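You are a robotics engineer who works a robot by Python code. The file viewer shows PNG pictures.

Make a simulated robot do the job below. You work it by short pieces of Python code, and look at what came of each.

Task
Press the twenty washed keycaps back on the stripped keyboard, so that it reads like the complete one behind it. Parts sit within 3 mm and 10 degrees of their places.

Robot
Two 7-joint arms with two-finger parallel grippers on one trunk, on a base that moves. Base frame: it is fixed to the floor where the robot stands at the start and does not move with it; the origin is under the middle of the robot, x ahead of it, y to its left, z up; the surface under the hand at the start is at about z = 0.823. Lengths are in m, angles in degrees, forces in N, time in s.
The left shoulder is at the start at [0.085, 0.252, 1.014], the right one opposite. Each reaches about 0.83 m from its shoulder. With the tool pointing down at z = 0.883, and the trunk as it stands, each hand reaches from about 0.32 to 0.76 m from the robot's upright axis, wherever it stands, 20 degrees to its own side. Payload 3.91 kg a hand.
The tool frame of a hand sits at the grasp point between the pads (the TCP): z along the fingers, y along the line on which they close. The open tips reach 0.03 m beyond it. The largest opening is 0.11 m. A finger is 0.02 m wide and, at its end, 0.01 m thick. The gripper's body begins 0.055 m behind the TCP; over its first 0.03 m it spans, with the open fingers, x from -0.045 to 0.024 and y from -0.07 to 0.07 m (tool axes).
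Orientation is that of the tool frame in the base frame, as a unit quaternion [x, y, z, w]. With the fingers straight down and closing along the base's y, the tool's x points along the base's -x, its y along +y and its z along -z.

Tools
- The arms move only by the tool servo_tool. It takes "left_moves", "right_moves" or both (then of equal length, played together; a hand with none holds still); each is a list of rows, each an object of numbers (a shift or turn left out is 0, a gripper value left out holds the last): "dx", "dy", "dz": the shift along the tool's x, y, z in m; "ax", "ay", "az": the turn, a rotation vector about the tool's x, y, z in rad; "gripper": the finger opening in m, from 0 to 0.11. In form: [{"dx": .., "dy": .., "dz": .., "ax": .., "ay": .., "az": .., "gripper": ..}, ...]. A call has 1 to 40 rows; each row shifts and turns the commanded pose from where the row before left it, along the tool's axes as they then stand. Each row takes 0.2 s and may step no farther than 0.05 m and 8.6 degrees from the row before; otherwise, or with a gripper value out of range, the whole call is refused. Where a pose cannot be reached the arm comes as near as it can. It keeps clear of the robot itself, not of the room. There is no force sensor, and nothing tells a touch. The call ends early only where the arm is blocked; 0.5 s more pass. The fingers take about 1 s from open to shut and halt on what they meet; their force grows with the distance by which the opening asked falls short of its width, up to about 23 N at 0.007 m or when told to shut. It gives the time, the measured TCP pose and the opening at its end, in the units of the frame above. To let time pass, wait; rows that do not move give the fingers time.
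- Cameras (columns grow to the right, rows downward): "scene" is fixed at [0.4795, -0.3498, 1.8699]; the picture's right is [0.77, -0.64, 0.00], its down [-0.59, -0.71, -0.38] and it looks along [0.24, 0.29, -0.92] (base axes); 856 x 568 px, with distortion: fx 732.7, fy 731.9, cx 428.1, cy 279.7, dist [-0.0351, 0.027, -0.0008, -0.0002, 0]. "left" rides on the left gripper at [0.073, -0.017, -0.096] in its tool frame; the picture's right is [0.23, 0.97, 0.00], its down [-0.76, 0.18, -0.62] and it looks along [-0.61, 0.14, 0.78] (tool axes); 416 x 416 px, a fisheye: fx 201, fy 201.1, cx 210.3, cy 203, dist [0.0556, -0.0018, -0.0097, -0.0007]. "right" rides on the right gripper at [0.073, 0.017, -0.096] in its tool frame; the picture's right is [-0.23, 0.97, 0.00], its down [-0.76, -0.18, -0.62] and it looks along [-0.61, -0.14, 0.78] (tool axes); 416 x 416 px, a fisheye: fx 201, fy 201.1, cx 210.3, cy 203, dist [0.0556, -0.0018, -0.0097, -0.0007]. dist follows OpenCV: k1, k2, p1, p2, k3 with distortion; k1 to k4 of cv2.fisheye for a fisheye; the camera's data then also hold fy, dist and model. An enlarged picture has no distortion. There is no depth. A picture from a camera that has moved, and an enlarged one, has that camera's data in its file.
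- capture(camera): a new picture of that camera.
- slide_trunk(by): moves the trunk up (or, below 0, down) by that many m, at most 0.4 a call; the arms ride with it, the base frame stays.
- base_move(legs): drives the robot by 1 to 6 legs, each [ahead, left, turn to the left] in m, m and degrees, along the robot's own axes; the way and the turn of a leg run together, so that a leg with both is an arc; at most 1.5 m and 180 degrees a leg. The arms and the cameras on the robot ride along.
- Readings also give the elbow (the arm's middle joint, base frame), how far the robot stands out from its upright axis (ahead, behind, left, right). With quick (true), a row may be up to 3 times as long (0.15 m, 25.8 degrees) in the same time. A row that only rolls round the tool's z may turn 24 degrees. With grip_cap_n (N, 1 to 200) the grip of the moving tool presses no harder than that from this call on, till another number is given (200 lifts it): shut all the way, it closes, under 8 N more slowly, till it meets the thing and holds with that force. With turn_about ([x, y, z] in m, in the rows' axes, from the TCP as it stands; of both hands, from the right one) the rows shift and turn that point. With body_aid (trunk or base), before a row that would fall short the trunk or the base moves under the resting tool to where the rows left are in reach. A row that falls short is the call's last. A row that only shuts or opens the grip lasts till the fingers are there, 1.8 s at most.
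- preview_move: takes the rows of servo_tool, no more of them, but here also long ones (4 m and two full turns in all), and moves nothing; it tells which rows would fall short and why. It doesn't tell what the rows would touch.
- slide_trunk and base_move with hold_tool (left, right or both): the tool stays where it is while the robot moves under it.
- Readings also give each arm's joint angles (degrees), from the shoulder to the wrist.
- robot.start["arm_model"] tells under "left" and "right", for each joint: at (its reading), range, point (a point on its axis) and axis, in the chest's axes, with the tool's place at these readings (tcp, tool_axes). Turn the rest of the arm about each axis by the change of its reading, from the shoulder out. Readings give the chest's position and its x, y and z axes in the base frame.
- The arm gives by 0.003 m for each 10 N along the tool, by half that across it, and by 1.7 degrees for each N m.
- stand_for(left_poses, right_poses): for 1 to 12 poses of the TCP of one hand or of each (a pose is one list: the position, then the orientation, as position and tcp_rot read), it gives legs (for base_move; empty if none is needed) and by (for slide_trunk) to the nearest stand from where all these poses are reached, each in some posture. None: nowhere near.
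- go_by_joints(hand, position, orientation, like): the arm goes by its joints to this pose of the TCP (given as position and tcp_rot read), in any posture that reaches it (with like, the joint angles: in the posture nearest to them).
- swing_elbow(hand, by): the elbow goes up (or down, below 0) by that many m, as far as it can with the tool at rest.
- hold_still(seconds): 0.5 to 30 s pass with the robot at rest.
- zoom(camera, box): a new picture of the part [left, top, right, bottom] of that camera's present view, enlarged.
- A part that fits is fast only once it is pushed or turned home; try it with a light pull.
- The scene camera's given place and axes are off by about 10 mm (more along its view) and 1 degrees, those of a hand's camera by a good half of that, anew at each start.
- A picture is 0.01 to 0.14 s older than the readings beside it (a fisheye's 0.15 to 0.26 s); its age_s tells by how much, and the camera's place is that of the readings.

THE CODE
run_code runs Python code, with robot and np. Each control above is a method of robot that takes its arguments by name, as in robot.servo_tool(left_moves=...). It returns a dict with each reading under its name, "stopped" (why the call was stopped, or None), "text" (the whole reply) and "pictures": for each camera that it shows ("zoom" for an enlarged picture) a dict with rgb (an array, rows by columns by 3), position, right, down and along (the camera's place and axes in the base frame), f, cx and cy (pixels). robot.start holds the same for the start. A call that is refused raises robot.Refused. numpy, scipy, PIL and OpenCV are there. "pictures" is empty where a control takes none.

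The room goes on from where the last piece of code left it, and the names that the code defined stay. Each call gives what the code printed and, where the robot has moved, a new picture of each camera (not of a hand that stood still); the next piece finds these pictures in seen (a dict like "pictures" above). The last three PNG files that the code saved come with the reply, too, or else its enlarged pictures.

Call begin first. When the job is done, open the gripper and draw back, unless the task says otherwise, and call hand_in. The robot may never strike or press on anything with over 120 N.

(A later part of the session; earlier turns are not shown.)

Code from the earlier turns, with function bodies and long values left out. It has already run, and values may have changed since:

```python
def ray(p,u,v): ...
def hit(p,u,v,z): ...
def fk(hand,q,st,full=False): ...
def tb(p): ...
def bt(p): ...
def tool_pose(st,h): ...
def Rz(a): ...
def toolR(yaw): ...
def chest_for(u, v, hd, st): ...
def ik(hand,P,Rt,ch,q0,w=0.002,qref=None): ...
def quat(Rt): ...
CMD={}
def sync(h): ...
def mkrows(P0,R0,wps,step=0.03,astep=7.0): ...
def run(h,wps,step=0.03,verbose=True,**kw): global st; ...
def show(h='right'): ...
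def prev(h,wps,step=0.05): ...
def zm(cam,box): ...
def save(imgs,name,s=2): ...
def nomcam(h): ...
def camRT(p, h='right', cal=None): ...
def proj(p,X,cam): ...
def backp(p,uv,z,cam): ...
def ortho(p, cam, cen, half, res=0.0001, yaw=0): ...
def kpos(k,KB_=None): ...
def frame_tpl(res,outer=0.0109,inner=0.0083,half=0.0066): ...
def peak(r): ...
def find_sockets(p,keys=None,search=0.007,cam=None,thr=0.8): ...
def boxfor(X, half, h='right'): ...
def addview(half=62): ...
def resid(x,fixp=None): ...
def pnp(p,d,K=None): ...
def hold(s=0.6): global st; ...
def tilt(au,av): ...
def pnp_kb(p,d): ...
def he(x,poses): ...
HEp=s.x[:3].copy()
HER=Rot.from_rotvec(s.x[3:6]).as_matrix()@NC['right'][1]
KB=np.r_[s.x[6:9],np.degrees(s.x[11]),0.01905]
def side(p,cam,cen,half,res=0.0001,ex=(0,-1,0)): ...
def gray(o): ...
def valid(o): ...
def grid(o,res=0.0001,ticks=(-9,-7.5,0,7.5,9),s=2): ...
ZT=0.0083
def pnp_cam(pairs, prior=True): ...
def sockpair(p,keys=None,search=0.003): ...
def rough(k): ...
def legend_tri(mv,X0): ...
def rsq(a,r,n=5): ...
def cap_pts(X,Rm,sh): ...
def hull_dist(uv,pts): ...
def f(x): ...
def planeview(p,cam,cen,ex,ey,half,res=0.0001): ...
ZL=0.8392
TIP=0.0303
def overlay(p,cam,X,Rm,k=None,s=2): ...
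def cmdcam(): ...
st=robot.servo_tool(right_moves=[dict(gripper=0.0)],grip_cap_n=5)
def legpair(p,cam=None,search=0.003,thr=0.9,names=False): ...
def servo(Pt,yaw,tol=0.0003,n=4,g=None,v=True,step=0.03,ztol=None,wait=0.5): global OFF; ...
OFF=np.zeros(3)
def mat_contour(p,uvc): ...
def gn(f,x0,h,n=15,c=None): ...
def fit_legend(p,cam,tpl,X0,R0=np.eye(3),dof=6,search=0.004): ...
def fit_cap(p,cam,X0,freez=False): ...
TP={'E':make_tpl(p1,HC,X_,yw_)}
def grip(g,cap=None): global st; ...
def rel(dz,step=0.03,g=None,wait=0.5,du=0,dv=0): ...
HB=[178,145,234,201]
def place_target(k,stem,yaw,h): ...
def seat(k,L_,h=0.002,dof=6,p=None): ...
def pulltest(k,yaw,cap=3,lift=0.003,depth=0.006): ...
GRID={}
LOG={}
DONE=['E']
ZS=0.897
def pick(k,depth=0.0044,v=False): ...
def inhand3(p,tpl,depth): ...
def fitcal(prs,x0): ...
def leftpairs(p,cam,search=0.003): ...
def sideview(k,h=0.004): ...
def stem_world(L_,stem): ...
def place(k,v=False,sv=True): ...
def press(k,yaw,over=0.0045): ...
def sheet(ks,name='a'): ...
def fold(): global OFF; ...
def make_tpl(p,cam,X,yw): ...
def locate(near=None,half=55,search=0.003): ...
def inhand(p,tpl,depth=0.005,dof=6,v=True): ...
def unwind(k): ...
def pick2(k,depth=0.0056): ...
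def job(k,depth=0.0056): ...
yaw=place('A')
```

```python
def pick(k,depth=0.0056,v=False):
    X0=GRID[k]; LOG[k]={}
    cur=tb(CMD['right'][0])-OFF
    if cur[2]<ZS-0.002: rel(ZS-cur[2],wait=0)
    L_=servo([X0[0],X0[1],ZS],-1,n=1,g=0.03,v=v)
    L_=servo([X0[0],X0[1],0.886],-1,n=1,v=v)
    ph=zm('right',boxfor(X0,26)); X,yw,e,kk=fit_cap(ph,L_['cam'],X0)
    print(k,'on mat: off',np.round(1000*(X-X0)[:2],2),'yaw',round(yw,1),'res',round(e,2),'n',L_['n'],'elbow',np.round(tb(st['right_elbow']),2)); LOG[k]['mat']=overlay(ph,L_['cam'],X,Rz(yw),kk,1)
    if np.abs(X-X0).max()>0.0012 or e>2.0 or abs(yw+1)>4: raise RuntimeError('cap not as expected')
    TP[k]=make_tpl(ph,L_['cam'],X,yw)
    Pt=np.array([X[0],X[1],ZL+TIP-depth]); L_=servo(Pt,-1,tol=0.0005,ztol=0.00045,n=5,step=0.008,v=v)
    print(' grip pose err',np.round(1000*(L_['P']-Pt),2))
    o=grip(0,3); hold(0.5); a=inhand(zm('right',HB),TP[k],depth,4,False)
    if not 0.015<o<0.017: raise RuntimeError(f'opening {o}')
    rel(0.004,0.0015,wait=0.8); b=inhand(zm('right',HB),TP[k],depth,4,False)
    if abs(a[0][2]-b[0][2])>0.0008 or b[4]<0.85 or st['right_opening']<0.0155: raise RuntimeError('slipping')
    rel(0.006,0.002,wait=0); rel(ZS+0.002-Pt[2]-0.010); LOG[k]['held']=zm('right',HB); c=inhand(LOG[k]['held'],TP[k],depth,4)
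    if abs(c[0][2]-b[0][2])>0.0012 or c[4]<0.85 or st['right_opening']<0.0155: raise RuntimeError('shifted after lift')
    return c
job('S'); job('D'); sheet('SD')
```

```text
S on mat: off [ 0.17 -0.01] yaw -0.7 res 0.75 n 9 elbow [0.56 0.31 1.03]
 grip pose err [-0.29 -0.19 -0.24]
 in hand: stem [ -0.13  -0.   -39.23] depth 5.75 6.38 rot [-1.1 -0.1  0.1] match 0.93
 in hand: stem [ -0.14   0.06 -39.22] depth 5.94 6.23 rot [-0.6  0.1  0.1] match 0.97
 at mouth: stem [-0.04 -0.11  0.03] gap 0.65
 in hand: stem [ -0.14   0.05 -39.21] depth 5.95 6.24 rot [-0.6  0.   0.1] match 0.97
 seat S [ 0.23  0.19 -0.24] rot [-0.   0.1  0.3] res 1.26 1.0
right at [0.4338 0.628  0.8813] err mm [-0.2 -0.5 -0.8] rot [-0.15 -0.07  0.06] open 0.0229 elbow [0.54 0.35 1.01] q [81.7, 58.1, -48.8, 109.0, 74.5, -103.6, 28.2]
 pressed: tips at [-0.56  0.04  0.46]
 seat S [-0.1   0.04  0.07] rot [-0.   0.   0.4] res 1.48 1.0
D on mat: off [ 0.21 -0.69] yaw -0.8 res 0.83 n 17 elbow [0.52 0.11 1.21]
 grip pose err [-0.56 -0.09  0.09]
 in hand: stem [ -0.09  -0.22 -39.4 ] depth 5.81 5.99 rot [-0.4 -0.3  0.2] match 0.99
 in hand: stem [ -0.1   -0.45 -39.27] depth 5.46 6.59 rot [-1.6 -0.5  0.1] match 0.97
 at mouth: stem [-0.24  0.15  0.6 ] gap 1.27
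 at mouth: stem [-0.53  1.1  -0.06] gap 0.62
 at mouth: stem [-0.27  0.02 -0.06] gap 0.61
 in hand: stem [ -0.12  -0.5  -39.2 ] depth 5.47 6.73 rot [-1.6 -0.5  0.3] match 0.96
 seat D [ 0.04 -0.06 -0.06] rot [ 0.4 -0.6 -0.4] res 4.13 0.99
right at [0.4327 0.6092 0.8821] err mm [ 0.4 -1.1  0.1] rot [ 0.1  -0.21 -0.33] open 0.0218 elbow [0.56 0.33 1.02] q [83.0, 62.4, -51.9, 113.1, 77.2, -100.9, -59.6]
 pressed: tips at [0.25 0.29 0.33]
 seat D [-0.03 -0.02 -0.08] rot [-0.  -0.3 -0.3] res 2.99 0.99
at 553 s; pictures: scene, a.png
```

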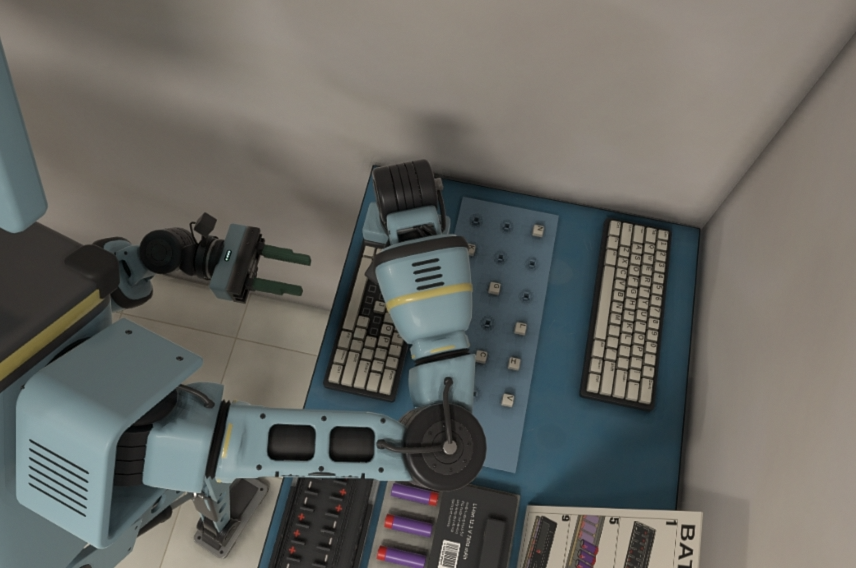

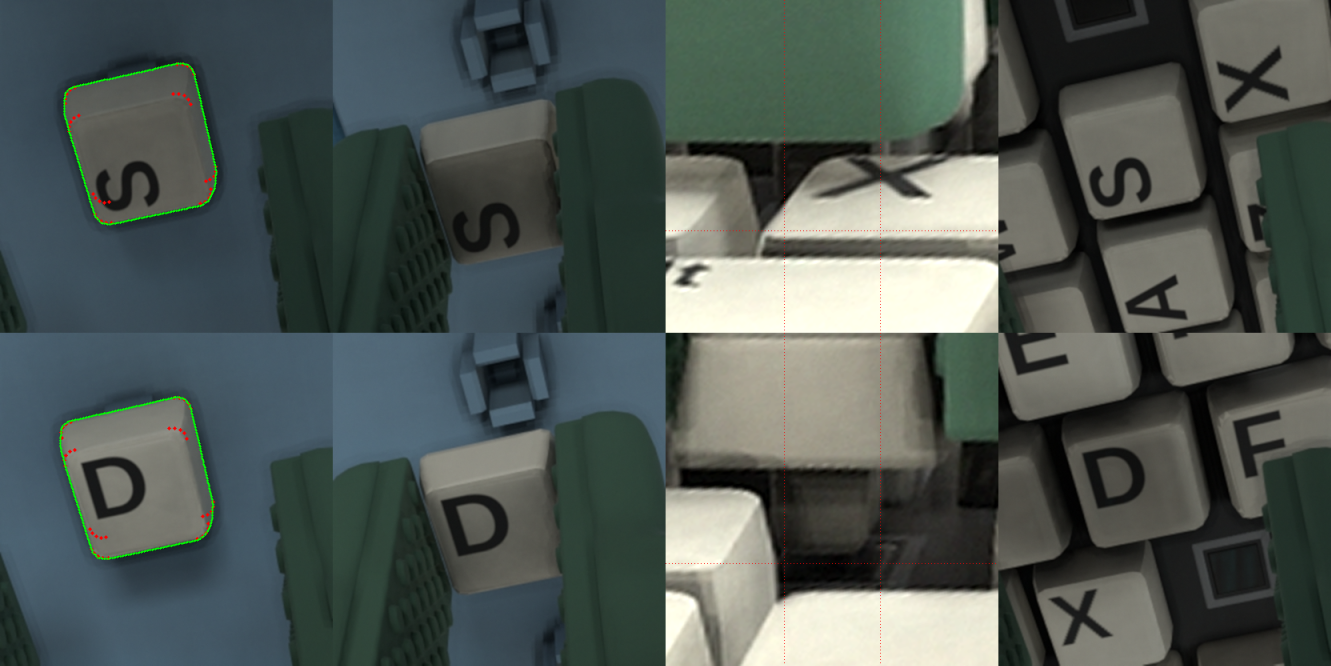

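```python
job('G'); job('H'); sheet('GH')
```

```text
G on mat: off [ 0.07 -0.04] yaw -0.8 res 0.67 n 12 elbow [0.57 0.3  1.04]
 grip pose err [0.49 0.31 0.11]
 in hand: stem [ -0.12  -0.52 -39.54] depth 5.35 6.18 rot [-1.   0.2 -0.2] match 0.94
 in hand: stem [ -0.11  -0.51 -39.47] depth 5.6 6.06 rot [-0.7  0.1 -0.1] match 0.98
 at mouth: stem [ 0.4   0.12 -0.23] gap 0.64
 in hand: stem [ -0.11  -0.54 -39.42] depth 5.64 6.12 rot [-0.7  0.  -0.1] match 0.98
 seat G [0.19 0.01 0.06] rot [-0.2  0.1  0.8] res 1.43 1.0
right at [0.4335 0.5721 0.8824] err mm [-0.2  0.1 -0.4] rot [-0.04 -0.11 -0.05] open 0.022 elbow [0.56 0.29 1.03] q [76.5, 68.2, -46.9, 120.4, 78.6, -99.6, 31.5]
 pressed: tips at [ 0.28 -0.02  0.51]
 seat G [-0.11 -0.08  0.35] rot [ 0.1 -0.   0.9] res 1.51 0.99
H on mat: off [ 0.12 -0.42] yaw -0.7 res 0.66 n 15 elbow [0.57 0.19 1.12]
 grip pose err [ 0.23 -0.44 -0.04]
 in hand: stem [ -0.19   0.48 -39.54] depth 5.79 5.73 rot [ 0.  -0.3  0.2] match 0.98
 in hand: stem [ -0.06   0.62 -39.76] depth 5.62 5.45 rot [ 0.1 -1.1  0.3] match 0.96
 at mouth: stem [ 0.1   0.35 -0.03] gap 1.13
 in hand: stem [ -0.07   0.59 -39.73] depth 5.63 5.52 rot [ 0.  -1.1  0.2] match 0.95
 seat H [0.12 0.24 0.22] rot [-0.3  0.2  0.6] res 2.43 0.99
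right at [0.433  0.5531 0.8835] err mm [ 0.9  0.7 -0.1] rot [ 0.05 -0.1   0.  ] open 0.0214 elbow [0.57 0.28 1.03] q [71.1, 70.6, -42.2, 124.0, 78.8, -99.3, 122.4]
 pressed: tips at [ 0.26 -0.41  0.39]
 seat H [-0.18  0.17  0.46] rot [-0.2  0.2  0.5] res 1.76 0.99
at 612 s; pictures: scene, right, left, a.png
```

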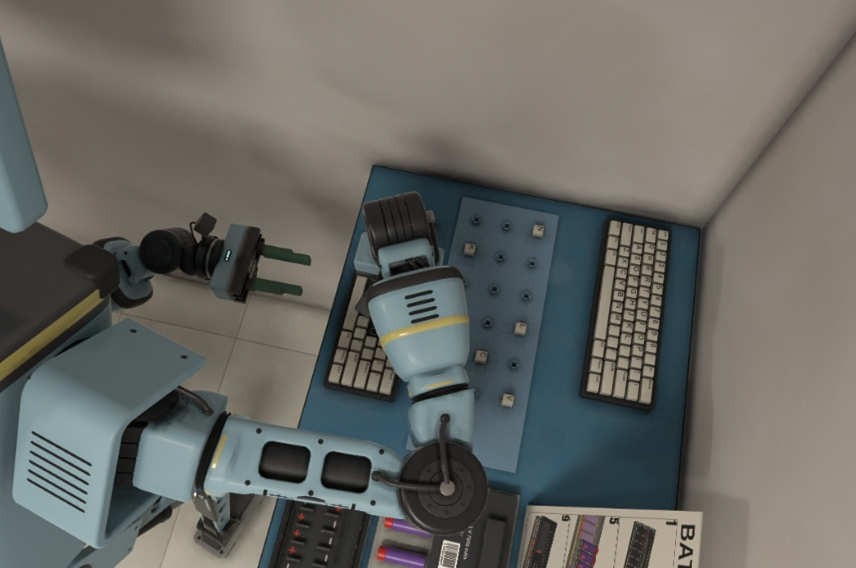

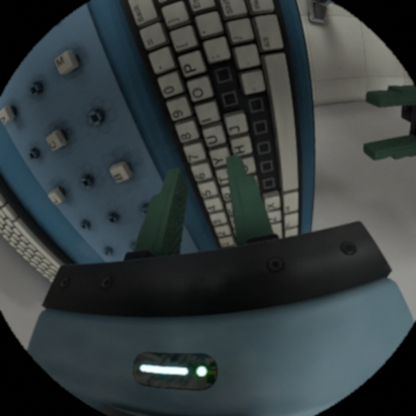

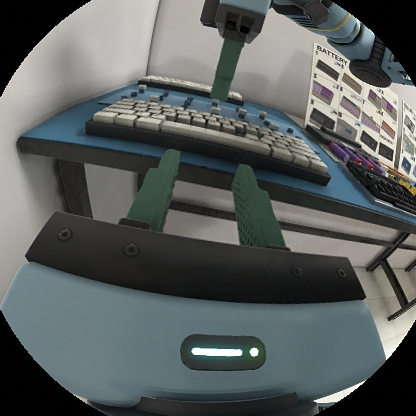

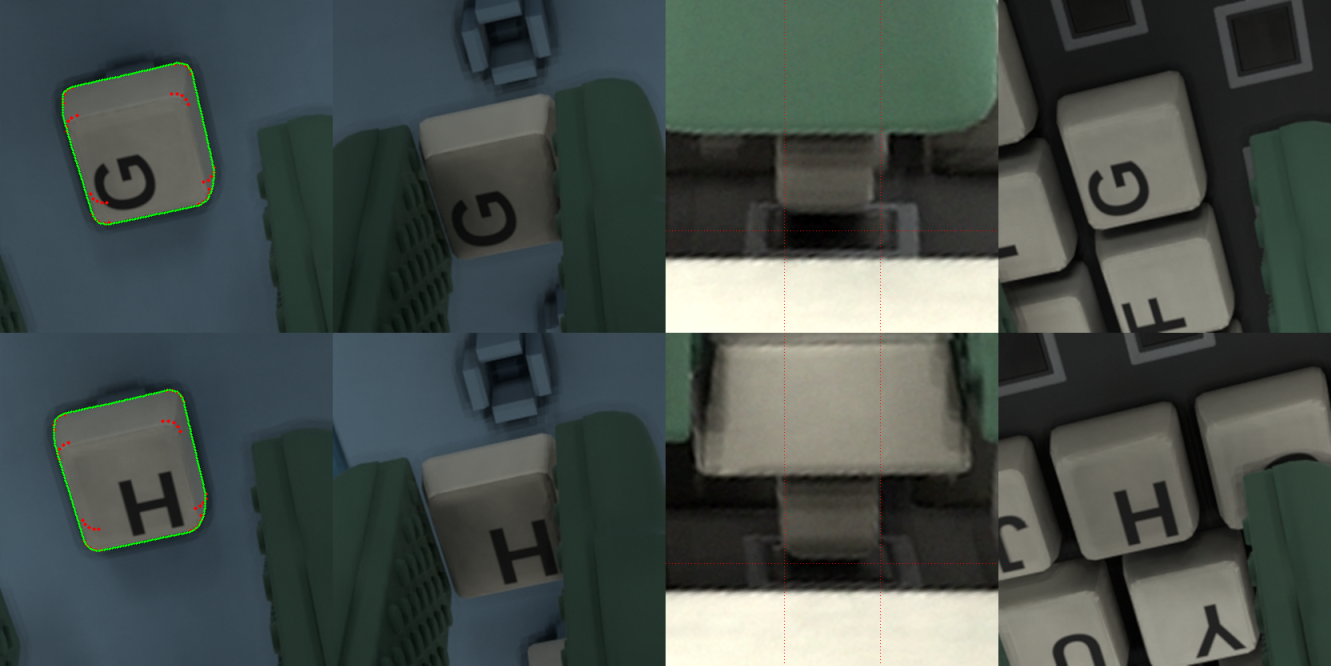

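```python
job('K'); job('L'); sheet('KL')
```

```text
Traceback (most recent call last):
  File "code57", line 5, in pick2
    try: return pick(k,depth+0.0004*att)
                ~~~~^^^^^^^^^^^^^^^^^^^^
  File "code60", line 6, in pick
    L_=servo([X0[0],X0[1],ZS],-1,n=1,g=0.03,v=v)
  File "code33", line 48, in servo
    L_=locate(); err=L_['P']-Pt
  File "code54", line 15, in locate
    if n<4: raise RuntimeError('cannot locate')
            ^^^^^^^^^^^^^^^^^^^^^^^^^^^^^^^^^^^
RuntimeError: cannot locate
at 614 s; pictures: scene, right, left, 1323_zoom.png, 1324_zoom.png
```

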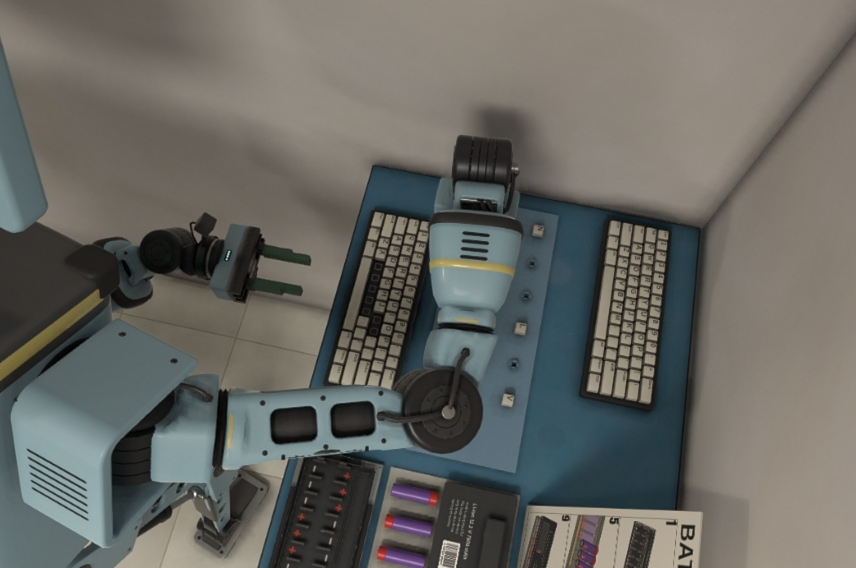

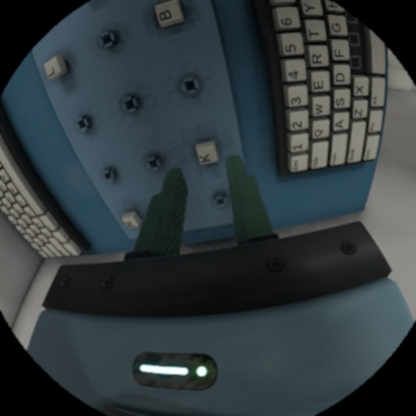

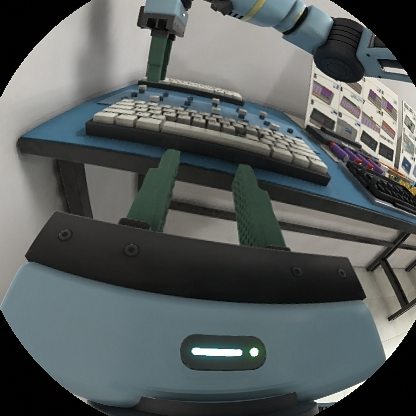

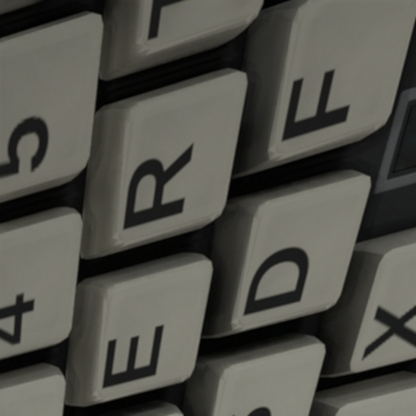

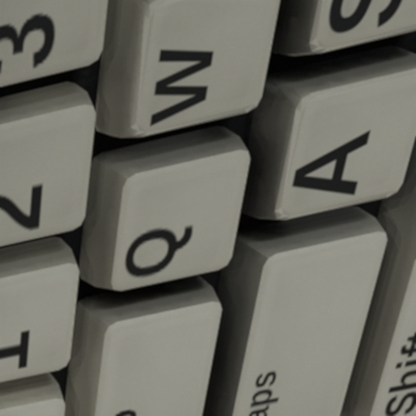

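```python
def locate(near=None,half=55,search=0.003):
    P,Rt=tool_pose(st,'right'); c=tb(P+Rt@HEp); prs=[]; u=tb(P)[0]
    kx=np.clip(6.25-(Rz(-KB[3])@((c*0.65+tb(P)*0.35)-KB[:3]))[1]/0.01905,2.0,13.5)
    cnt=lambda:sum(len(q[1]) for q in prs)
    if near is None and u>0.52:
        kx=np.clip(kx,3.5,12.5); hf=40 if u<0.57 else 28 if u<0.62 else 24
        for dx,row in ((0.8,1.3),(-1.8,1.3),(2.5,1.8),(-0.5,2.0)):
            p=zm('right',boxfor(kpos((kx+dx,row))+[0,0,ZT],hf)); prs.append(legpair(p,search=0.004,thr=0.87))
            if len(prs)>=2 and cnt()>=8: break
    else:
        near=kpos((kx,0.6)) if near is None else near
        p=zm('right',boxfor(near,half)); prs=[legpair(p,search=search)]
        if cnt()<6: prs.append(legpair(zm('right',boxfor(near,78)),search=0.005))
        if cnt()<6: prs.append(legpair(zm('right',boxfor(kpos((kx,2)),55)),search=0.004))
    prs=[q for q in prs if len(q[1])]; n=cnt()
    if n<4: raise RuntimeError('cannot locate')
    cam,x,e=pnp_cam(prs); Rt=cam[1]@HER.T
    if e>0.6 or np.abs(x[:3]).max()>0.004: raise RuntimeError(f'poor location {e} {x}')
    return dict(P=cam[0]-Rt@HEp,R=Rt,cam=cam,n=n,e=e,p=p)
job('K'); job('L'); sheet('KL')
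```

```text
K on mat: off [-0.17  0.06] yaw -0.8 res 0.71 n 15 elbow [0.55 0.35 1.02]
 grip pose err [ 0.45 -0.2   0.28]
 in hand: stem [ -0.12  -0.07 -39.82] depth 5.09 5.87 rot [-1.   0.2  0.1] match 0.95
 in hand: stem [ -0.14  -0.09 -39.7 ] depth 5.28 5.93 rot [-0.9  0.2  0.1] match 0.97
 at mouth: stem [ 0.28  0.45 -0.31] gap 0.79
 in hand: stem [ -0.13  -0.11 -39.68] depth 5.3 5.93 rot [-1.   0.1  0. ] match 0.96
 seat K [ 0.17  0.06 -0.02] rot [ 0.   0.2 -0.4] res 1.83 0.99
right at [0.4324 0.515  0.8821] err mm [1.  0.4 0.3] rot [ 0.32 -0.12  0.31] open 0.0221 elbow [0.57 0.24 1.06] q [67.1, 79.3, -41.8, 130.6, 81.2, -92.9, 33.0]
 pressed: tips at [ 0.12 -0.1   0.65]
 seat K [-0.1  -0.05  0.22] rot [ 0.1 -0.  -0.4] res 1.69 0.99
L on mat: off [ 0.13 -0.06] yaw -0.7 res 0.66 n 10 elbow [0.57 0.24 1.07]
 grip pose err [0.1  0.38 0.15]
 in hand: stem [ -0.31  -1.33 -38.75] depth 5.84 7.26 rot [-1.7  0.5  0.3] match 0.91
 in hand: stem [ -0.25  -1.24 -38.81] depth 6.11 6.86 rot [-1.5  0.1  0.2] match 0.95
 at mouth: stem [ 0.54 -0.18  0.56] gap 0.77
 in hand: stem [ -0.24  -0.94 -39.2 ] depth 5.75 6.45 rot [-0.9  0.5  0.4] match 0.98
 seat L [-0.31 -0.04  0.2 ] rot [ 0.2  0.3 -1.5] res 1.27 0.99
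right at [0.4317 0.4963 0.8822] err mm [-0.1 -0.2 -0.8] rot [ 0.29 -0.22  0.33] open 0.0219 elbow [0.57 0.22 1.08] q [64.0, 83.9, -40.5, 133.6, 82.3, -89.4, 33.2]
 pressed: tips at [-0.4   0.46  0.37]
 seat L [-0.09 -0.1   0.24] rot [ 0.3 -0.1 -1.6] res 1.3 0.99
at 666 s; pictures: scene, right, a.png
```

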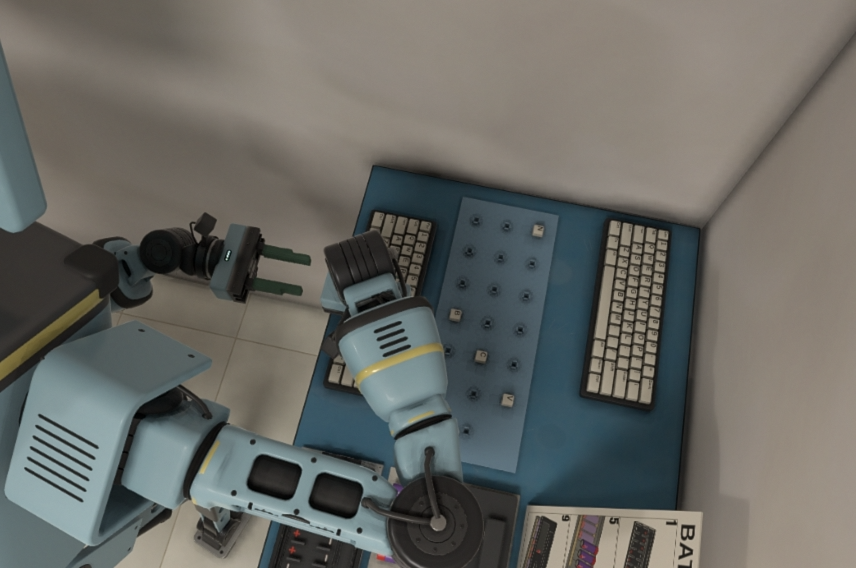

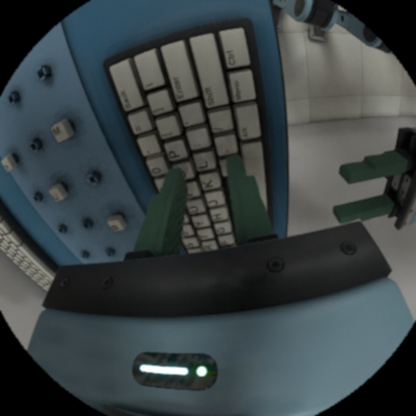

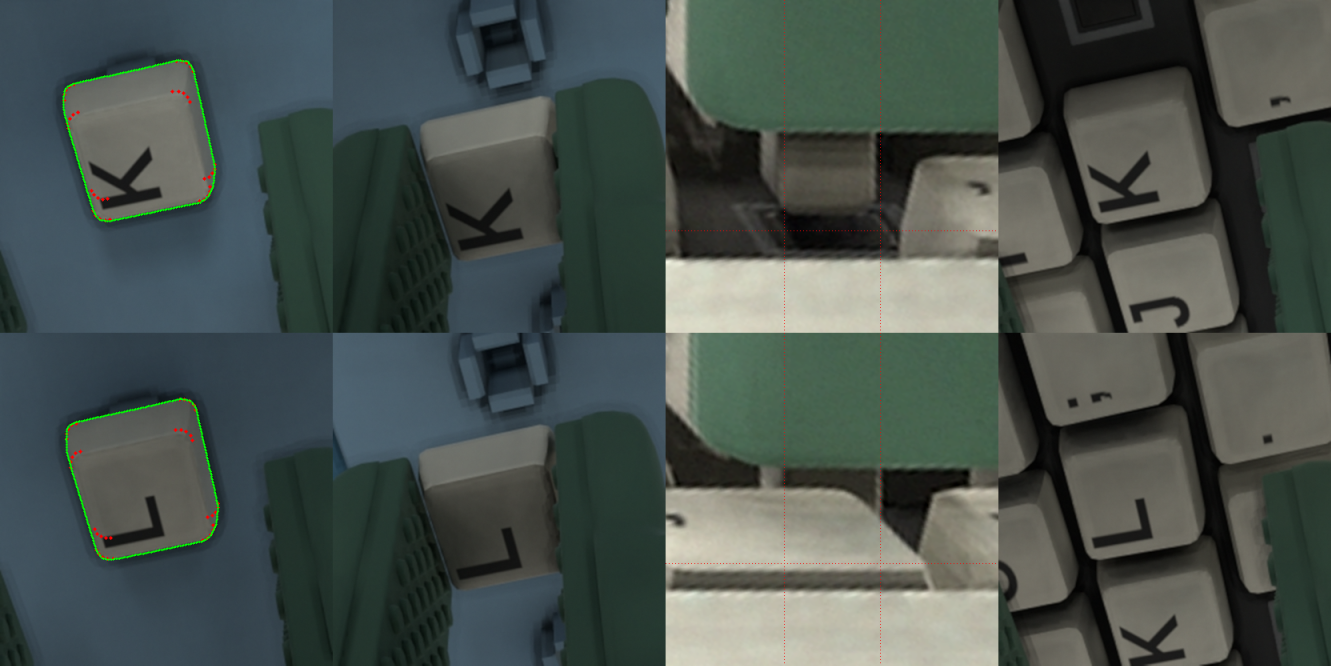

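```python
fold(); pick2('B'); yaw=place('B')
rel(0.012,wait=0); run('right',[(CMD['right'][0],toolR(89))],verbose=False)
print('before press'); a1,b1=pulltest('B',89,depth=0.0068)
run('right',[(CMD['right'][0],toolR(-1))],verbose=False)
press('B',-1)
run('right',[(CMD['right'][0],toolR(89))],verbose=False)
print('after press'); a2,b2=pulltest('B',89,depth=0.0068)
rel(0.012,wait=0); run('right',[(CMD['right'][0],toolR(-1))],verbose=False)
save([a1,b1,a2,b2],'a',1)
```

```text
B on mat: off [-0.11 -0.14] yaw -0.7 res 0.79 n 16 elbow [0.57 0.24 1.07]
 grip pose err [ 0.49  0.39 -0.45]
 in hand: stem [ -0.05  -0.55 -39.54] depth 5.45 6.06 rot [-1.  -0.7 -0.1] match 0.98
 in hand: stem [ -0.04  -0.5  -39.59] depth 5.48 5.93 rot [-0.9 -0.7 -0. ] match 0.98
 at mouth: stem [0.13 0.16 0.2 ] gap 1.19
 at mouth: stem [ 0.08  0.2  -0.22] gap 0.78
 in hand: stem [ -0.03  -0.51 -39.58] depth 5.47 5.96 rot [-0.9 -0.7 -0.1] match 0.97
 seat B [-0.02  0.23 -0.29] rot [-0.2  0.1  0.1] res 1.55 0.99
before press
 seat B [ 0.02  0.03 -0.07] rot [ 0.6 -1.   0. ] res 4.57 0.98
tip -6.772119588341008
 seat B [ 0.14 -0.01  0.19] rot [ 0.6 -1.1  0. ] res 4.85 0.98
0.0163
 seat B [ 0.44 -0.    0.92] rot [ 0.3 -1.8  0.8] res 6.55 0.96
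rose 2.298999261122203 0.0163
 seat B [0.4  0.   3.16] rot [ 0.3 -1.9  0.7] res 6.45 0.96
 seat B [-0.19  0.12 -0.38] rot [ 0.1 -0.7  0.6] res 3.69 0.98
 pressed: tips at [0.1  0.08 0.5 ]
 seat B [-0.07  0.1  -0.06] rot [ 0.  -0.   0.5] res 1.58 1.0
after press
 seat B [-0.05 -0.12  0.17] rot [ 0.6 -0.9  0.4] res 4.54 0.98
tip -7.427100417736643
 seat B [ 0.13 -0.17  0.43] rot [ 0.5 -1.1  0.3] res 5.02 0.98
0.0163
 seat B [ 0.25 -0.21  0.63] rot [ 0.5 -1.4  0.4] res 6.64 0.96
rose 3.4230353962378945 0.016
 seat B [ 0.44 -0.27  0.92] rot [ 0.3 -1.7  0.5] res 6.44 0.96
 seat B [-0.15 -0.07 -0.28] rot [ 0.2 -0.7  0.5] res 3.71 0.98
at 724 s; pictures: scene, right, a.png
```

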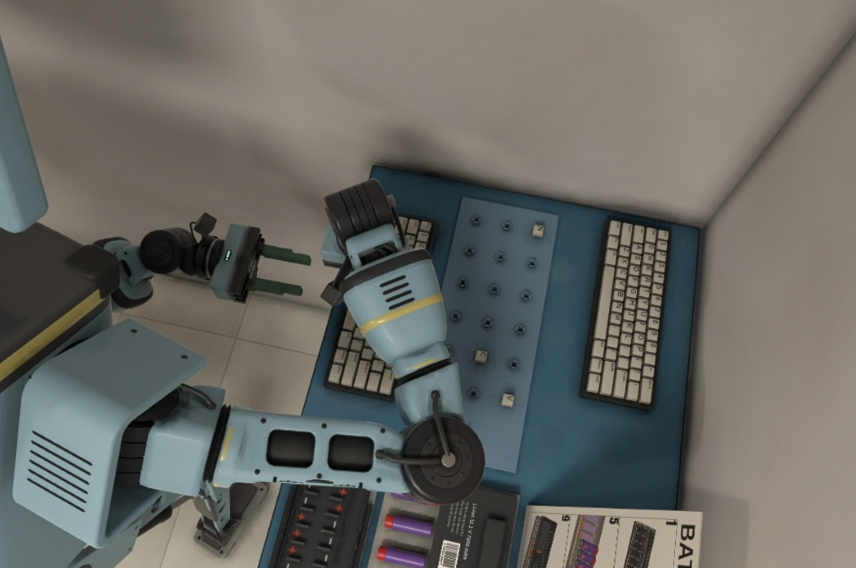

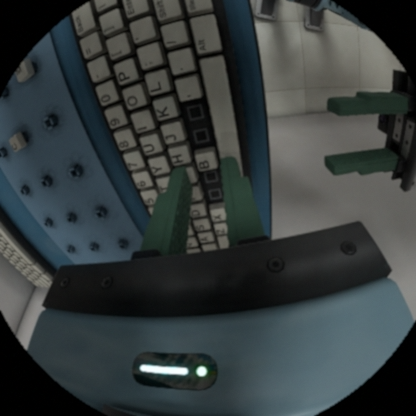

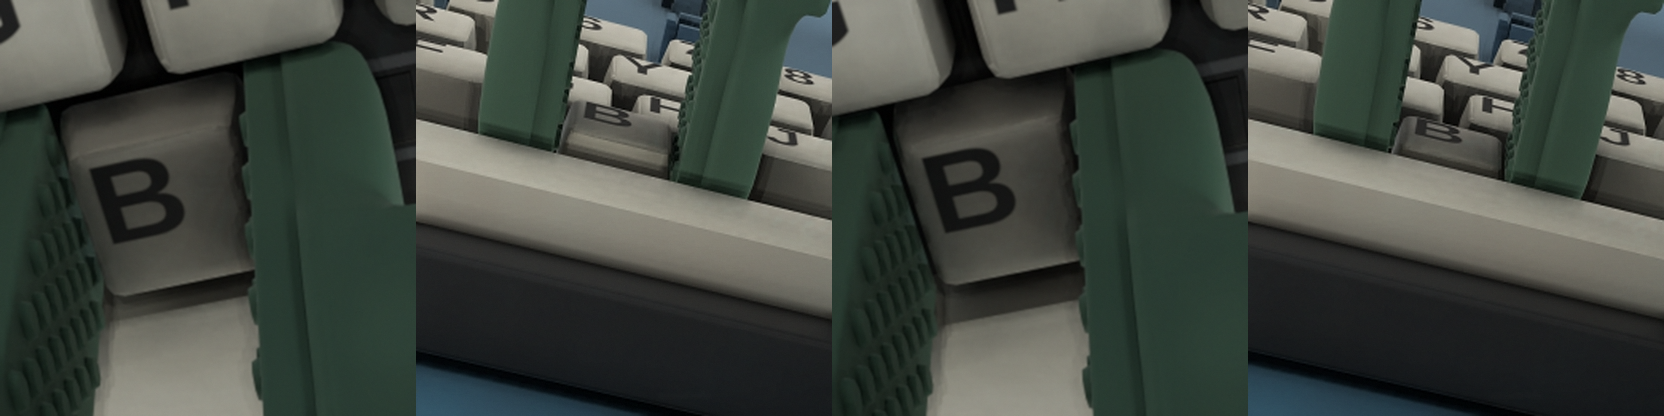

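```python
def job(k,depth=0.0056):
    fold(); pick2(k,depth); yaw=place(k); show(); press(k,yaw,0.0065); fold(); unwind(k)
job('C'); job('V'); sheet('CV')
```

```text
C on mat: off [ 0.04 -0.34] yaw -0.8 res 0.68 n 19 elbow [0.57 0.19 1.13]
 grip pose err [-0.1   0.32  0.17]
 in hand: stem [ -0.16  -0.81 -39.52] depth 5.37 6.19 rot [-1.4 -0.1 -0.3] match 0.93
 in hand: stem [ -0.18  -0.67 -39.59] depth 5.54 5.88 rot [-0.6  0.2 -0.2] match 0.98
 at mouth: stem [-0.03  0.22  0.03] gap 1.02
 in hand: stem [ -0.18  -0.8  -39.43] depth 5.64 6.11 rot [-0.9 -0.  -0.2] match 0.97
 seat C [-0.01 -0.18  0.27] rot [-0.2 -0.   0.1] res 1.44 0.99
right at [0.4145 0.6005 0.8835] err mm [-0.3 -1.5 -0.4] rot [ 0.14 -0.29  0.07] open 0.022 elbow [0.55 0.33 1.01] q [78.5, 60.6, -46.9, 116.8, 75.6, -103.7, 33.0]
 pressed: tips at [ 0.21 -0.27  0.32]
 seat C [-0.11 -0.09  0.33] rot [0.  0.1 0.2] res 1.37 0.99
V on mat: off [ 0.01 -0.5 ] yaw -0.7 res 0.8 n 22 elbow [0.55 0.15 1.17]
 grip pose err [0.28 0.11 0.37]
 in hand: stem [ -0.1   -0.26 -39.18] depth 5.92 6.33 rot [-0.7 -0.2  0. ] match 0.95
 in hand: stem [ -0.08  -0.16 -39.3 ] depth 5.9 6.1 rot [-0.4 -0.3 -0. ] match 0.96
 at mouth: stem [-0.26  0.36 -0.08] gap 0.62
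 in hand: stem [ -0.09  -0.2  -39.24] depth 5.95 6.16 rot [-0.4 -0.3 -0. ] match 0.96
 seat V [-0.12  0.28 -0.25] rot [ 0.2 -0.   0.3] res 1.68 0.99
right at [0.4133 0.5821 0.8812] err mm [-0.1  2.  -1.2] rot [ 0.07 -0.15  0.19] open 0.0219 elbow [0.55 0.32 1.01] q [75.5, 63.5, -45.2, 120.6, 76.5, -102.8, 34.1]
 pressed: tips at [-0.23  0.13  0.39]
 seat V [-0.03  0.18 -0.3 ] rot [0.3 0.2 0.4] res 1.69 0.99
at 782 s; pictures: scene, right, a.png
```

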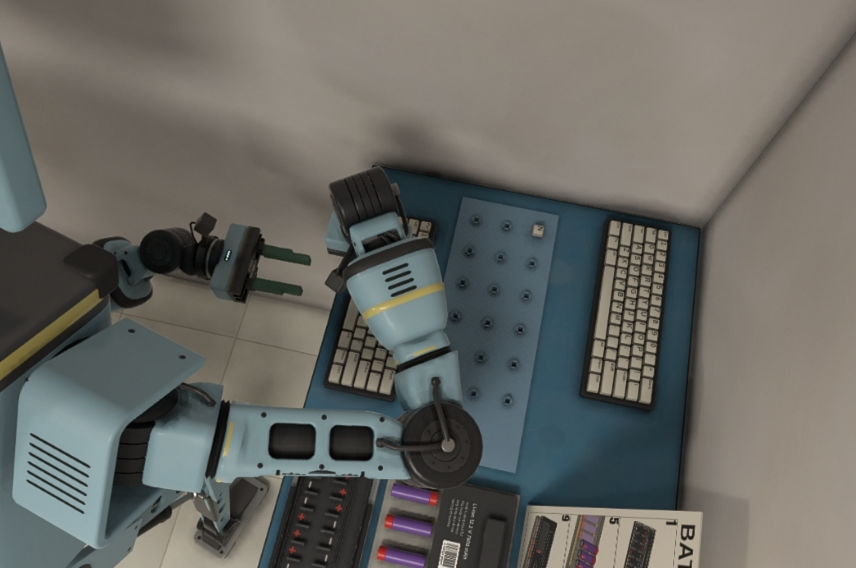

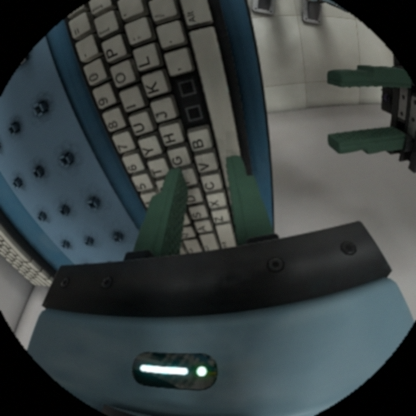

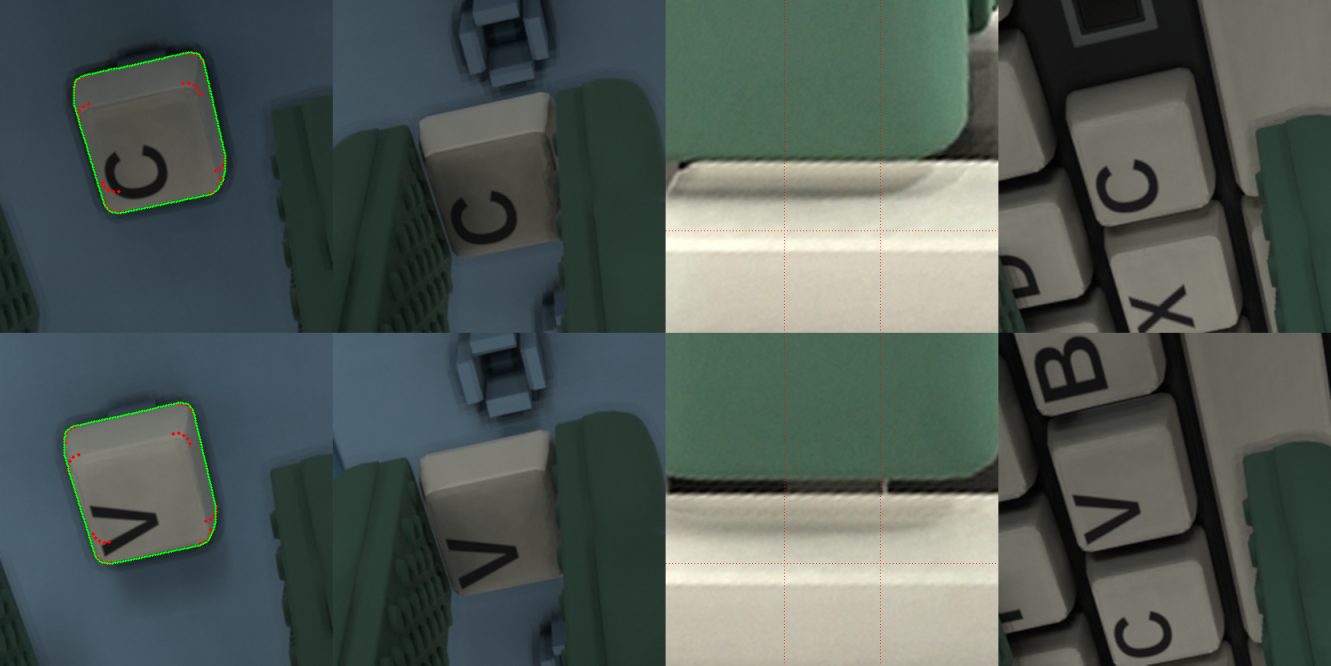

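```python
prev('right',[(bt([0.63,0.68,0.90]),toolR(-1)),(bt([*GRID['N'][:2],ZS]),toolR(-1)),(bt([*GRID['N'][:2],0.863]),toolR(-1))])
run('right',[(bt([0.63,0.68,0.90]),toolR(-1),0.03)],verbose=False); show()
job('N'); job('M'); sheet('NM')
```

```text
every row is in reach
right at [0.63   0.6803 0.9002] err mm [0.  0.3 0.2] rot [-0.11  0.04  0.24] open 0.0302 elbow [0.54 0.4  1.04] q [93.4, 52.5, -46.1, 63.5, 65.6, -102.9, -11.9]
N on mat: off [0.43 0.4 ] yaw -0.7 res 0.94 n 10 elbow [0.52 0.44 1.04]
Traceback (most recent call last):
  File "code57", line 5, in pick2
    try: return pick(k,depth+0.0004*att)
                ~~~~^^^^^^^^^^^^^^^^^^^^
  File "code60", line 12, in pick
    Pt=np.array([X[0],X[1],ZL+TIP-depth]); L_=servo(Pt,-1,tol=0.0005,ztol=0.00045,n=5,step=0.008,v=v)
                                              ~~~~~^^^^^^^^^^^^^^^^^^^^^^^^^^^^^^^^^^^^^^^^^^^^^^^^^^
  File "code33", line 48, in servo
    L_=locate(); err=L_['P']-Pt
  File "code63", line 17, in locate
    if n<4: raise RuntimeError('cannot locate')
            ^^^^^^^^^^^^^^^^^^^^^^^^^^^^^^^^^^^
RuntimeError: cannot locate
at 789 s; pictures: scene, right, 1732_zoom.png, 1733_zoom.png, 1734_zoom.png
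```

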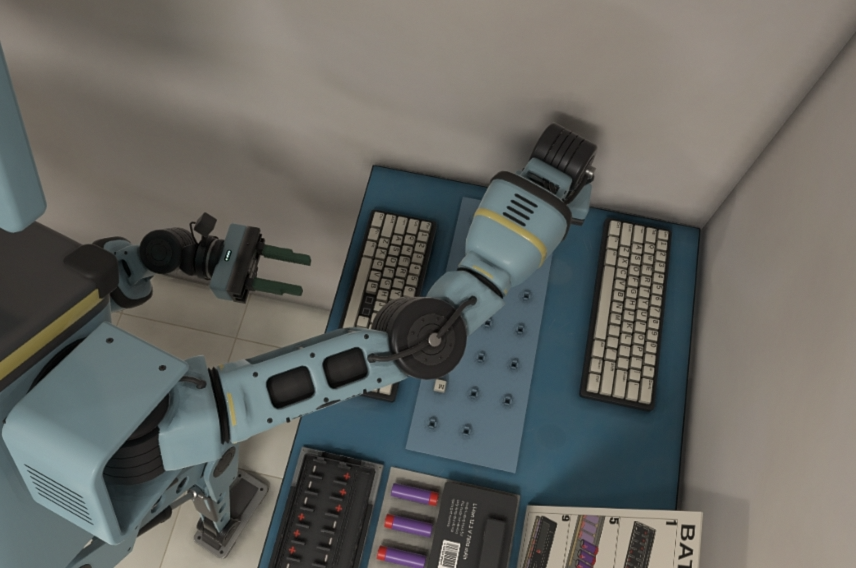

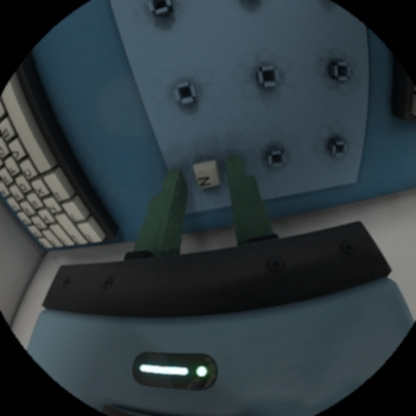

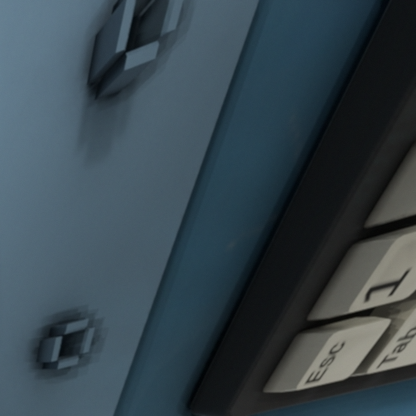

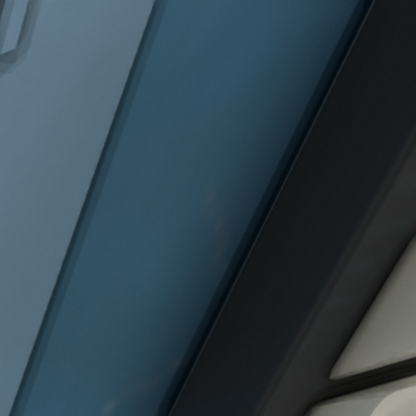

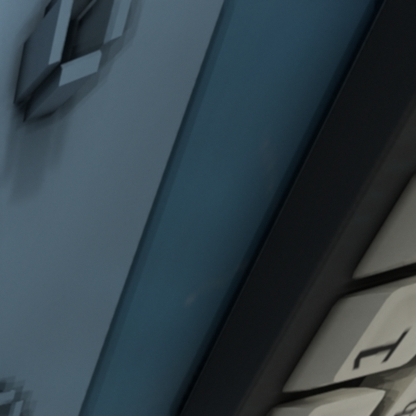

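```python
k='N'; depth=0.0058
for i in range(4):
    a=inhand(zm('right',HB),TP[k],depth,4); dz=(TIP+a[0][2])-depth
    print(np.round(a[0][:2]*1000,2),round(dz*1000,2))
    if abs(a[0][0])<0.0005 and abs(a[0][1])<0.0008 and abs(dz)<0.0005: break
    rel(dz,du=a[0][0],dv=a[0][1]+0.0002)
o=grip(0,3); hold(0.5); print(o); a=inhand(zm('right',HB),TP[k],depth,4)
rel(0.004,0.0015,wait=0.8); b=inhand(zm('right',HB),TP[k],depth,4); print(st['right_opening'])
if abs(a[0][2]-b[0][2])>0.0008 or b[4]<0.85 or st['right_opening']<0.0155: raise RuntimeError('slipping')
rel(0.006,0.002,wait=0); rel(0.025); LOG[k]['held']=zm('right',HB); c=inhand(LOG[k]['held'],TP[k],depth,4); print(st['right_opening'])
save(LOG[k]['held'],'a',1)
```

```text
in hand: stem [ -1.     0.06 -39.73] depth 5.38 5.77 rot [-0.4  0.2  0.2] match 0.99
[-0.97  0.11] -0.23
 in hand: stem [ -0.09   0.43 -39.57] depth 5.51 5.95 rot [-0.4  0.3  0.2] match 0.99
[-0.05  0.48] -0.07
0.0165
 in hand: stem [  0.01   0.22 -39.54] depth 5.41 6.12 rot [-0.7 -1.   0.1] match 0.97
 in hand: stem [  0.01   0.24 -39.69] depth 5.16 6.05 rot [-0.9 -0.6  0.1] match 0.97
0.0165
 in hand: stem [  0.03   0.23 -39.7 ] depth 5.11 6.1 rot [-1.  -0.7  0. ] match 0.97
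0.0165
at 796 s; pictures: scene, right, a.png
```

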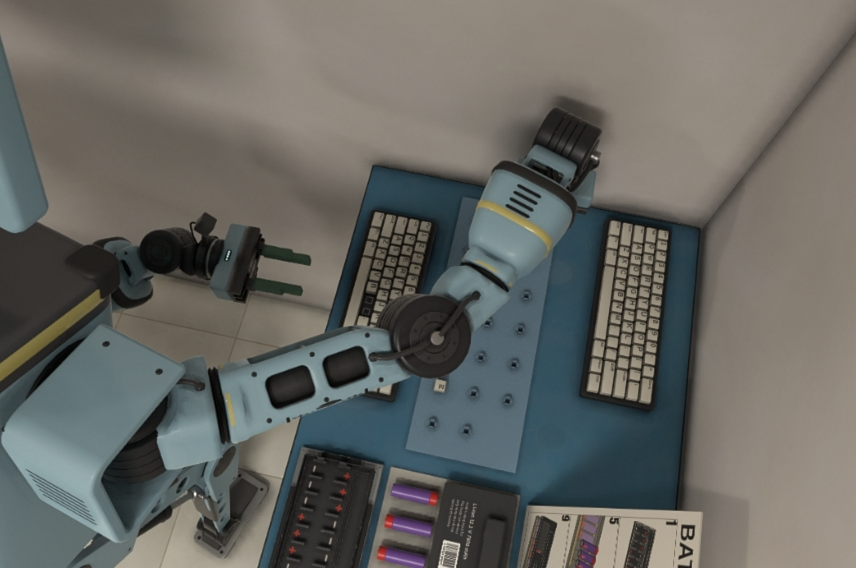

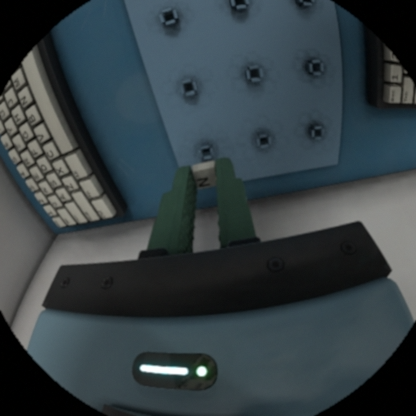

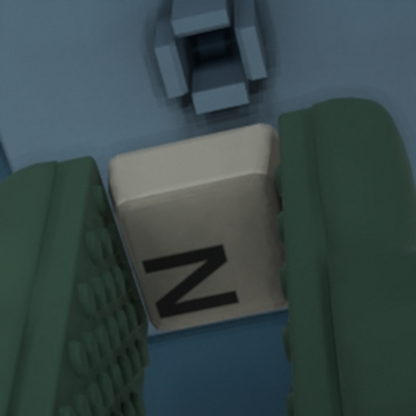

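```python
yaw=place('N'); show(); press('N',yaw,0.0065); job('M'); sheet('NM'); print(sorted(DONE),len(set(DONE)))
```

```text
in hand: stem [  0.05   0.35 -40.35] depth 4.5 5.39 rot [-0.9 -1.1  0.2] match 0.95
 at mouth: stem [ 0.32 -0.5  -0.59] gap 1.16
 at mouth: stem [-0.25 -0.56 -1.  ] gap 0.75
 in hand: stem [  0.05   0.3  -40.28] depth 4.54 5.49 rot [-0.9 -1.2  0.1] match 0.95
 seat N [ 0.22  0.15 -0.75] rot [-0.1  0.2  1.3] res 1.55 0.98
right at [0.4138 0.5439 0.8815] err mm [ 0.9  0.5 -1.4] rot [ 0.18 -0.19  0.06] open 0.0221 elbow [0.57 0.28 1.03] q [71.8, 70.9, -43.5, 128.1, 79.3, -99.1, 36.7]
 pressed: tips at [-1.06  0.47  0.45]
 seat N [ 0.02  0.33 -0.67] rot [0.  0.1 1.3] res 1.51 0.98
M on mat: off [-0.08 -0.49] yaw -0.7 res 0.76 n 24 elbow [0.55 0.15 1.18]
 grip pose err [-0.37  0.15  0.1 ]
 in hand: stem [ -1.73   9.49 -39.08] depth 6.53 5.76 rot [ 5.2 -6.4 -1.3] match 0.28
Traceback (most recent call last):
  File "code68", line 1, in <module>
    yaw=place('N'); show(); press('N',yaw,0.0065); job('M'); sheet('NM'); print(sorted(DONE),len(set(DONE)))
                                                   ~~~^^^^^
  File "code65", line 3, in job
    fold(); pick2(k,depth); yaw=place(k); show(); press(k,yaw,0.0065); fold(); unwind(k)
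            ~~~~~^^^^^^^^^
  File "code57", line 5, in pick2
    try: return pick(k,depth+0.0004*att)
                ~~~~^^^^^^^^^^^^^^^^^^^^
  File "code60", line 19, in pick
    if abs(c[0][2]-b[0][2])>0.0012 or c[4]<0.85 or st['right_opening']<0.0155: raise RuntimeError('shifted after lift')
                                                                               ^^^^^^^^^^^^^^^^^^^^^^^^^^^^^^^^^^^^^^^^
RuntimeError: shifted after lift
at 824 s; pictures: scene, right, left, 1806_zoom.png, 1809_zoom.png, 1813_zoom.png
```

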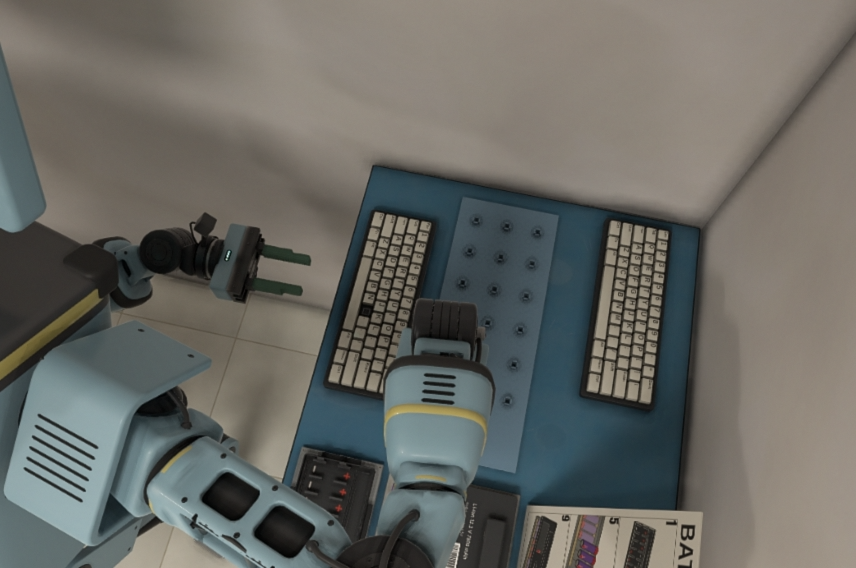

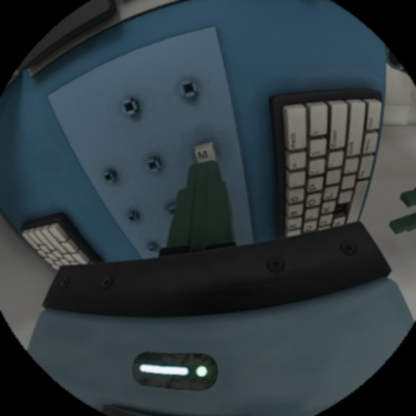

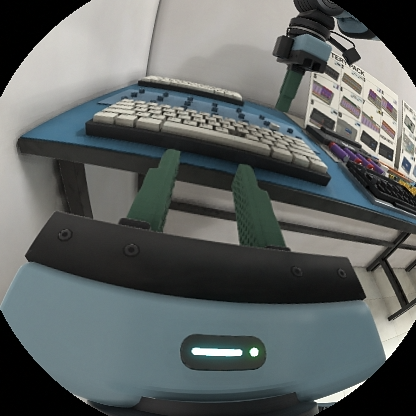

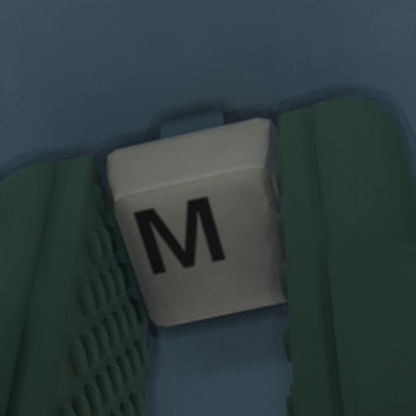

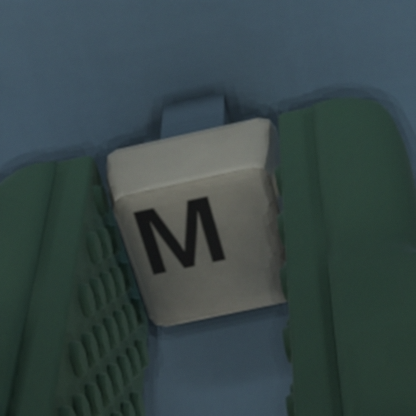

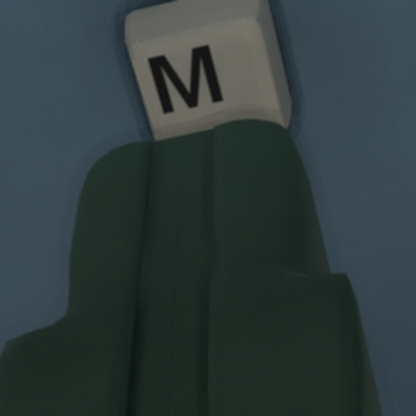

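```python
grip(0.03); job('M',0.0059); sheet('NM'); print(sorted(DONE),len(set(DONE)))
```

```text
M on mat: off [-0.13 -1.03] yaw -0.4 res 0.84 n 24 elbow [0.55 0.15 1.19]
 grip pose err [0.48 0.4  0.37]
 in hand: stem [ -0.11  -0.74 -39.19] depth 6.08 6.13 rot [-1.1 -0.8 -0. ] match 0.97
 in hand: stem [ -0.06  -0.75 -39.25] depth 6.04 6.06 rot [-1.3 -1.1 -0. ] match 0.97
 at mouth: stem [-0.15 -0.12  0.61] gap 1.26
 at mouth: stem [-0.17 -0.13  0.09] gap 0.73
 in hand: stem [ -0.06  -0.74 -39.22] depth 6.1 6.05 rot [-1.1 -1.2 -0. ] match 0.97
 seat M [ 0.06  0.22 -0.09] rot [ 0.4 -0.1  0.3] res 2.19 0.98
right at [0.4122 0.5253 0.8821] err mm [-0.2  0.9 -0.9] rot [ 0.46 -0.16  0.19] open 0.0222 elbow [0.57 0.26 1.04] q [69.7, 74.8, -42.7, 131.5, 80.3, -96.6, -52.8]
 pressed: tips at [0.24 0.12 0.21]
 seat M [ 0.11 -0.11  0.36] rot [-0.1 -0.   0.3] res 1.74 0.99
['A', 'B', 'C', 'D', 'E', 'F', 'G', 'H', 'K', 'L', 'M', 'N', 'P', 'R', 'S', 'T', 'U', 'V', 'W', 'Y'] 20
at 856 s; pictures: scene, right, a.png
```

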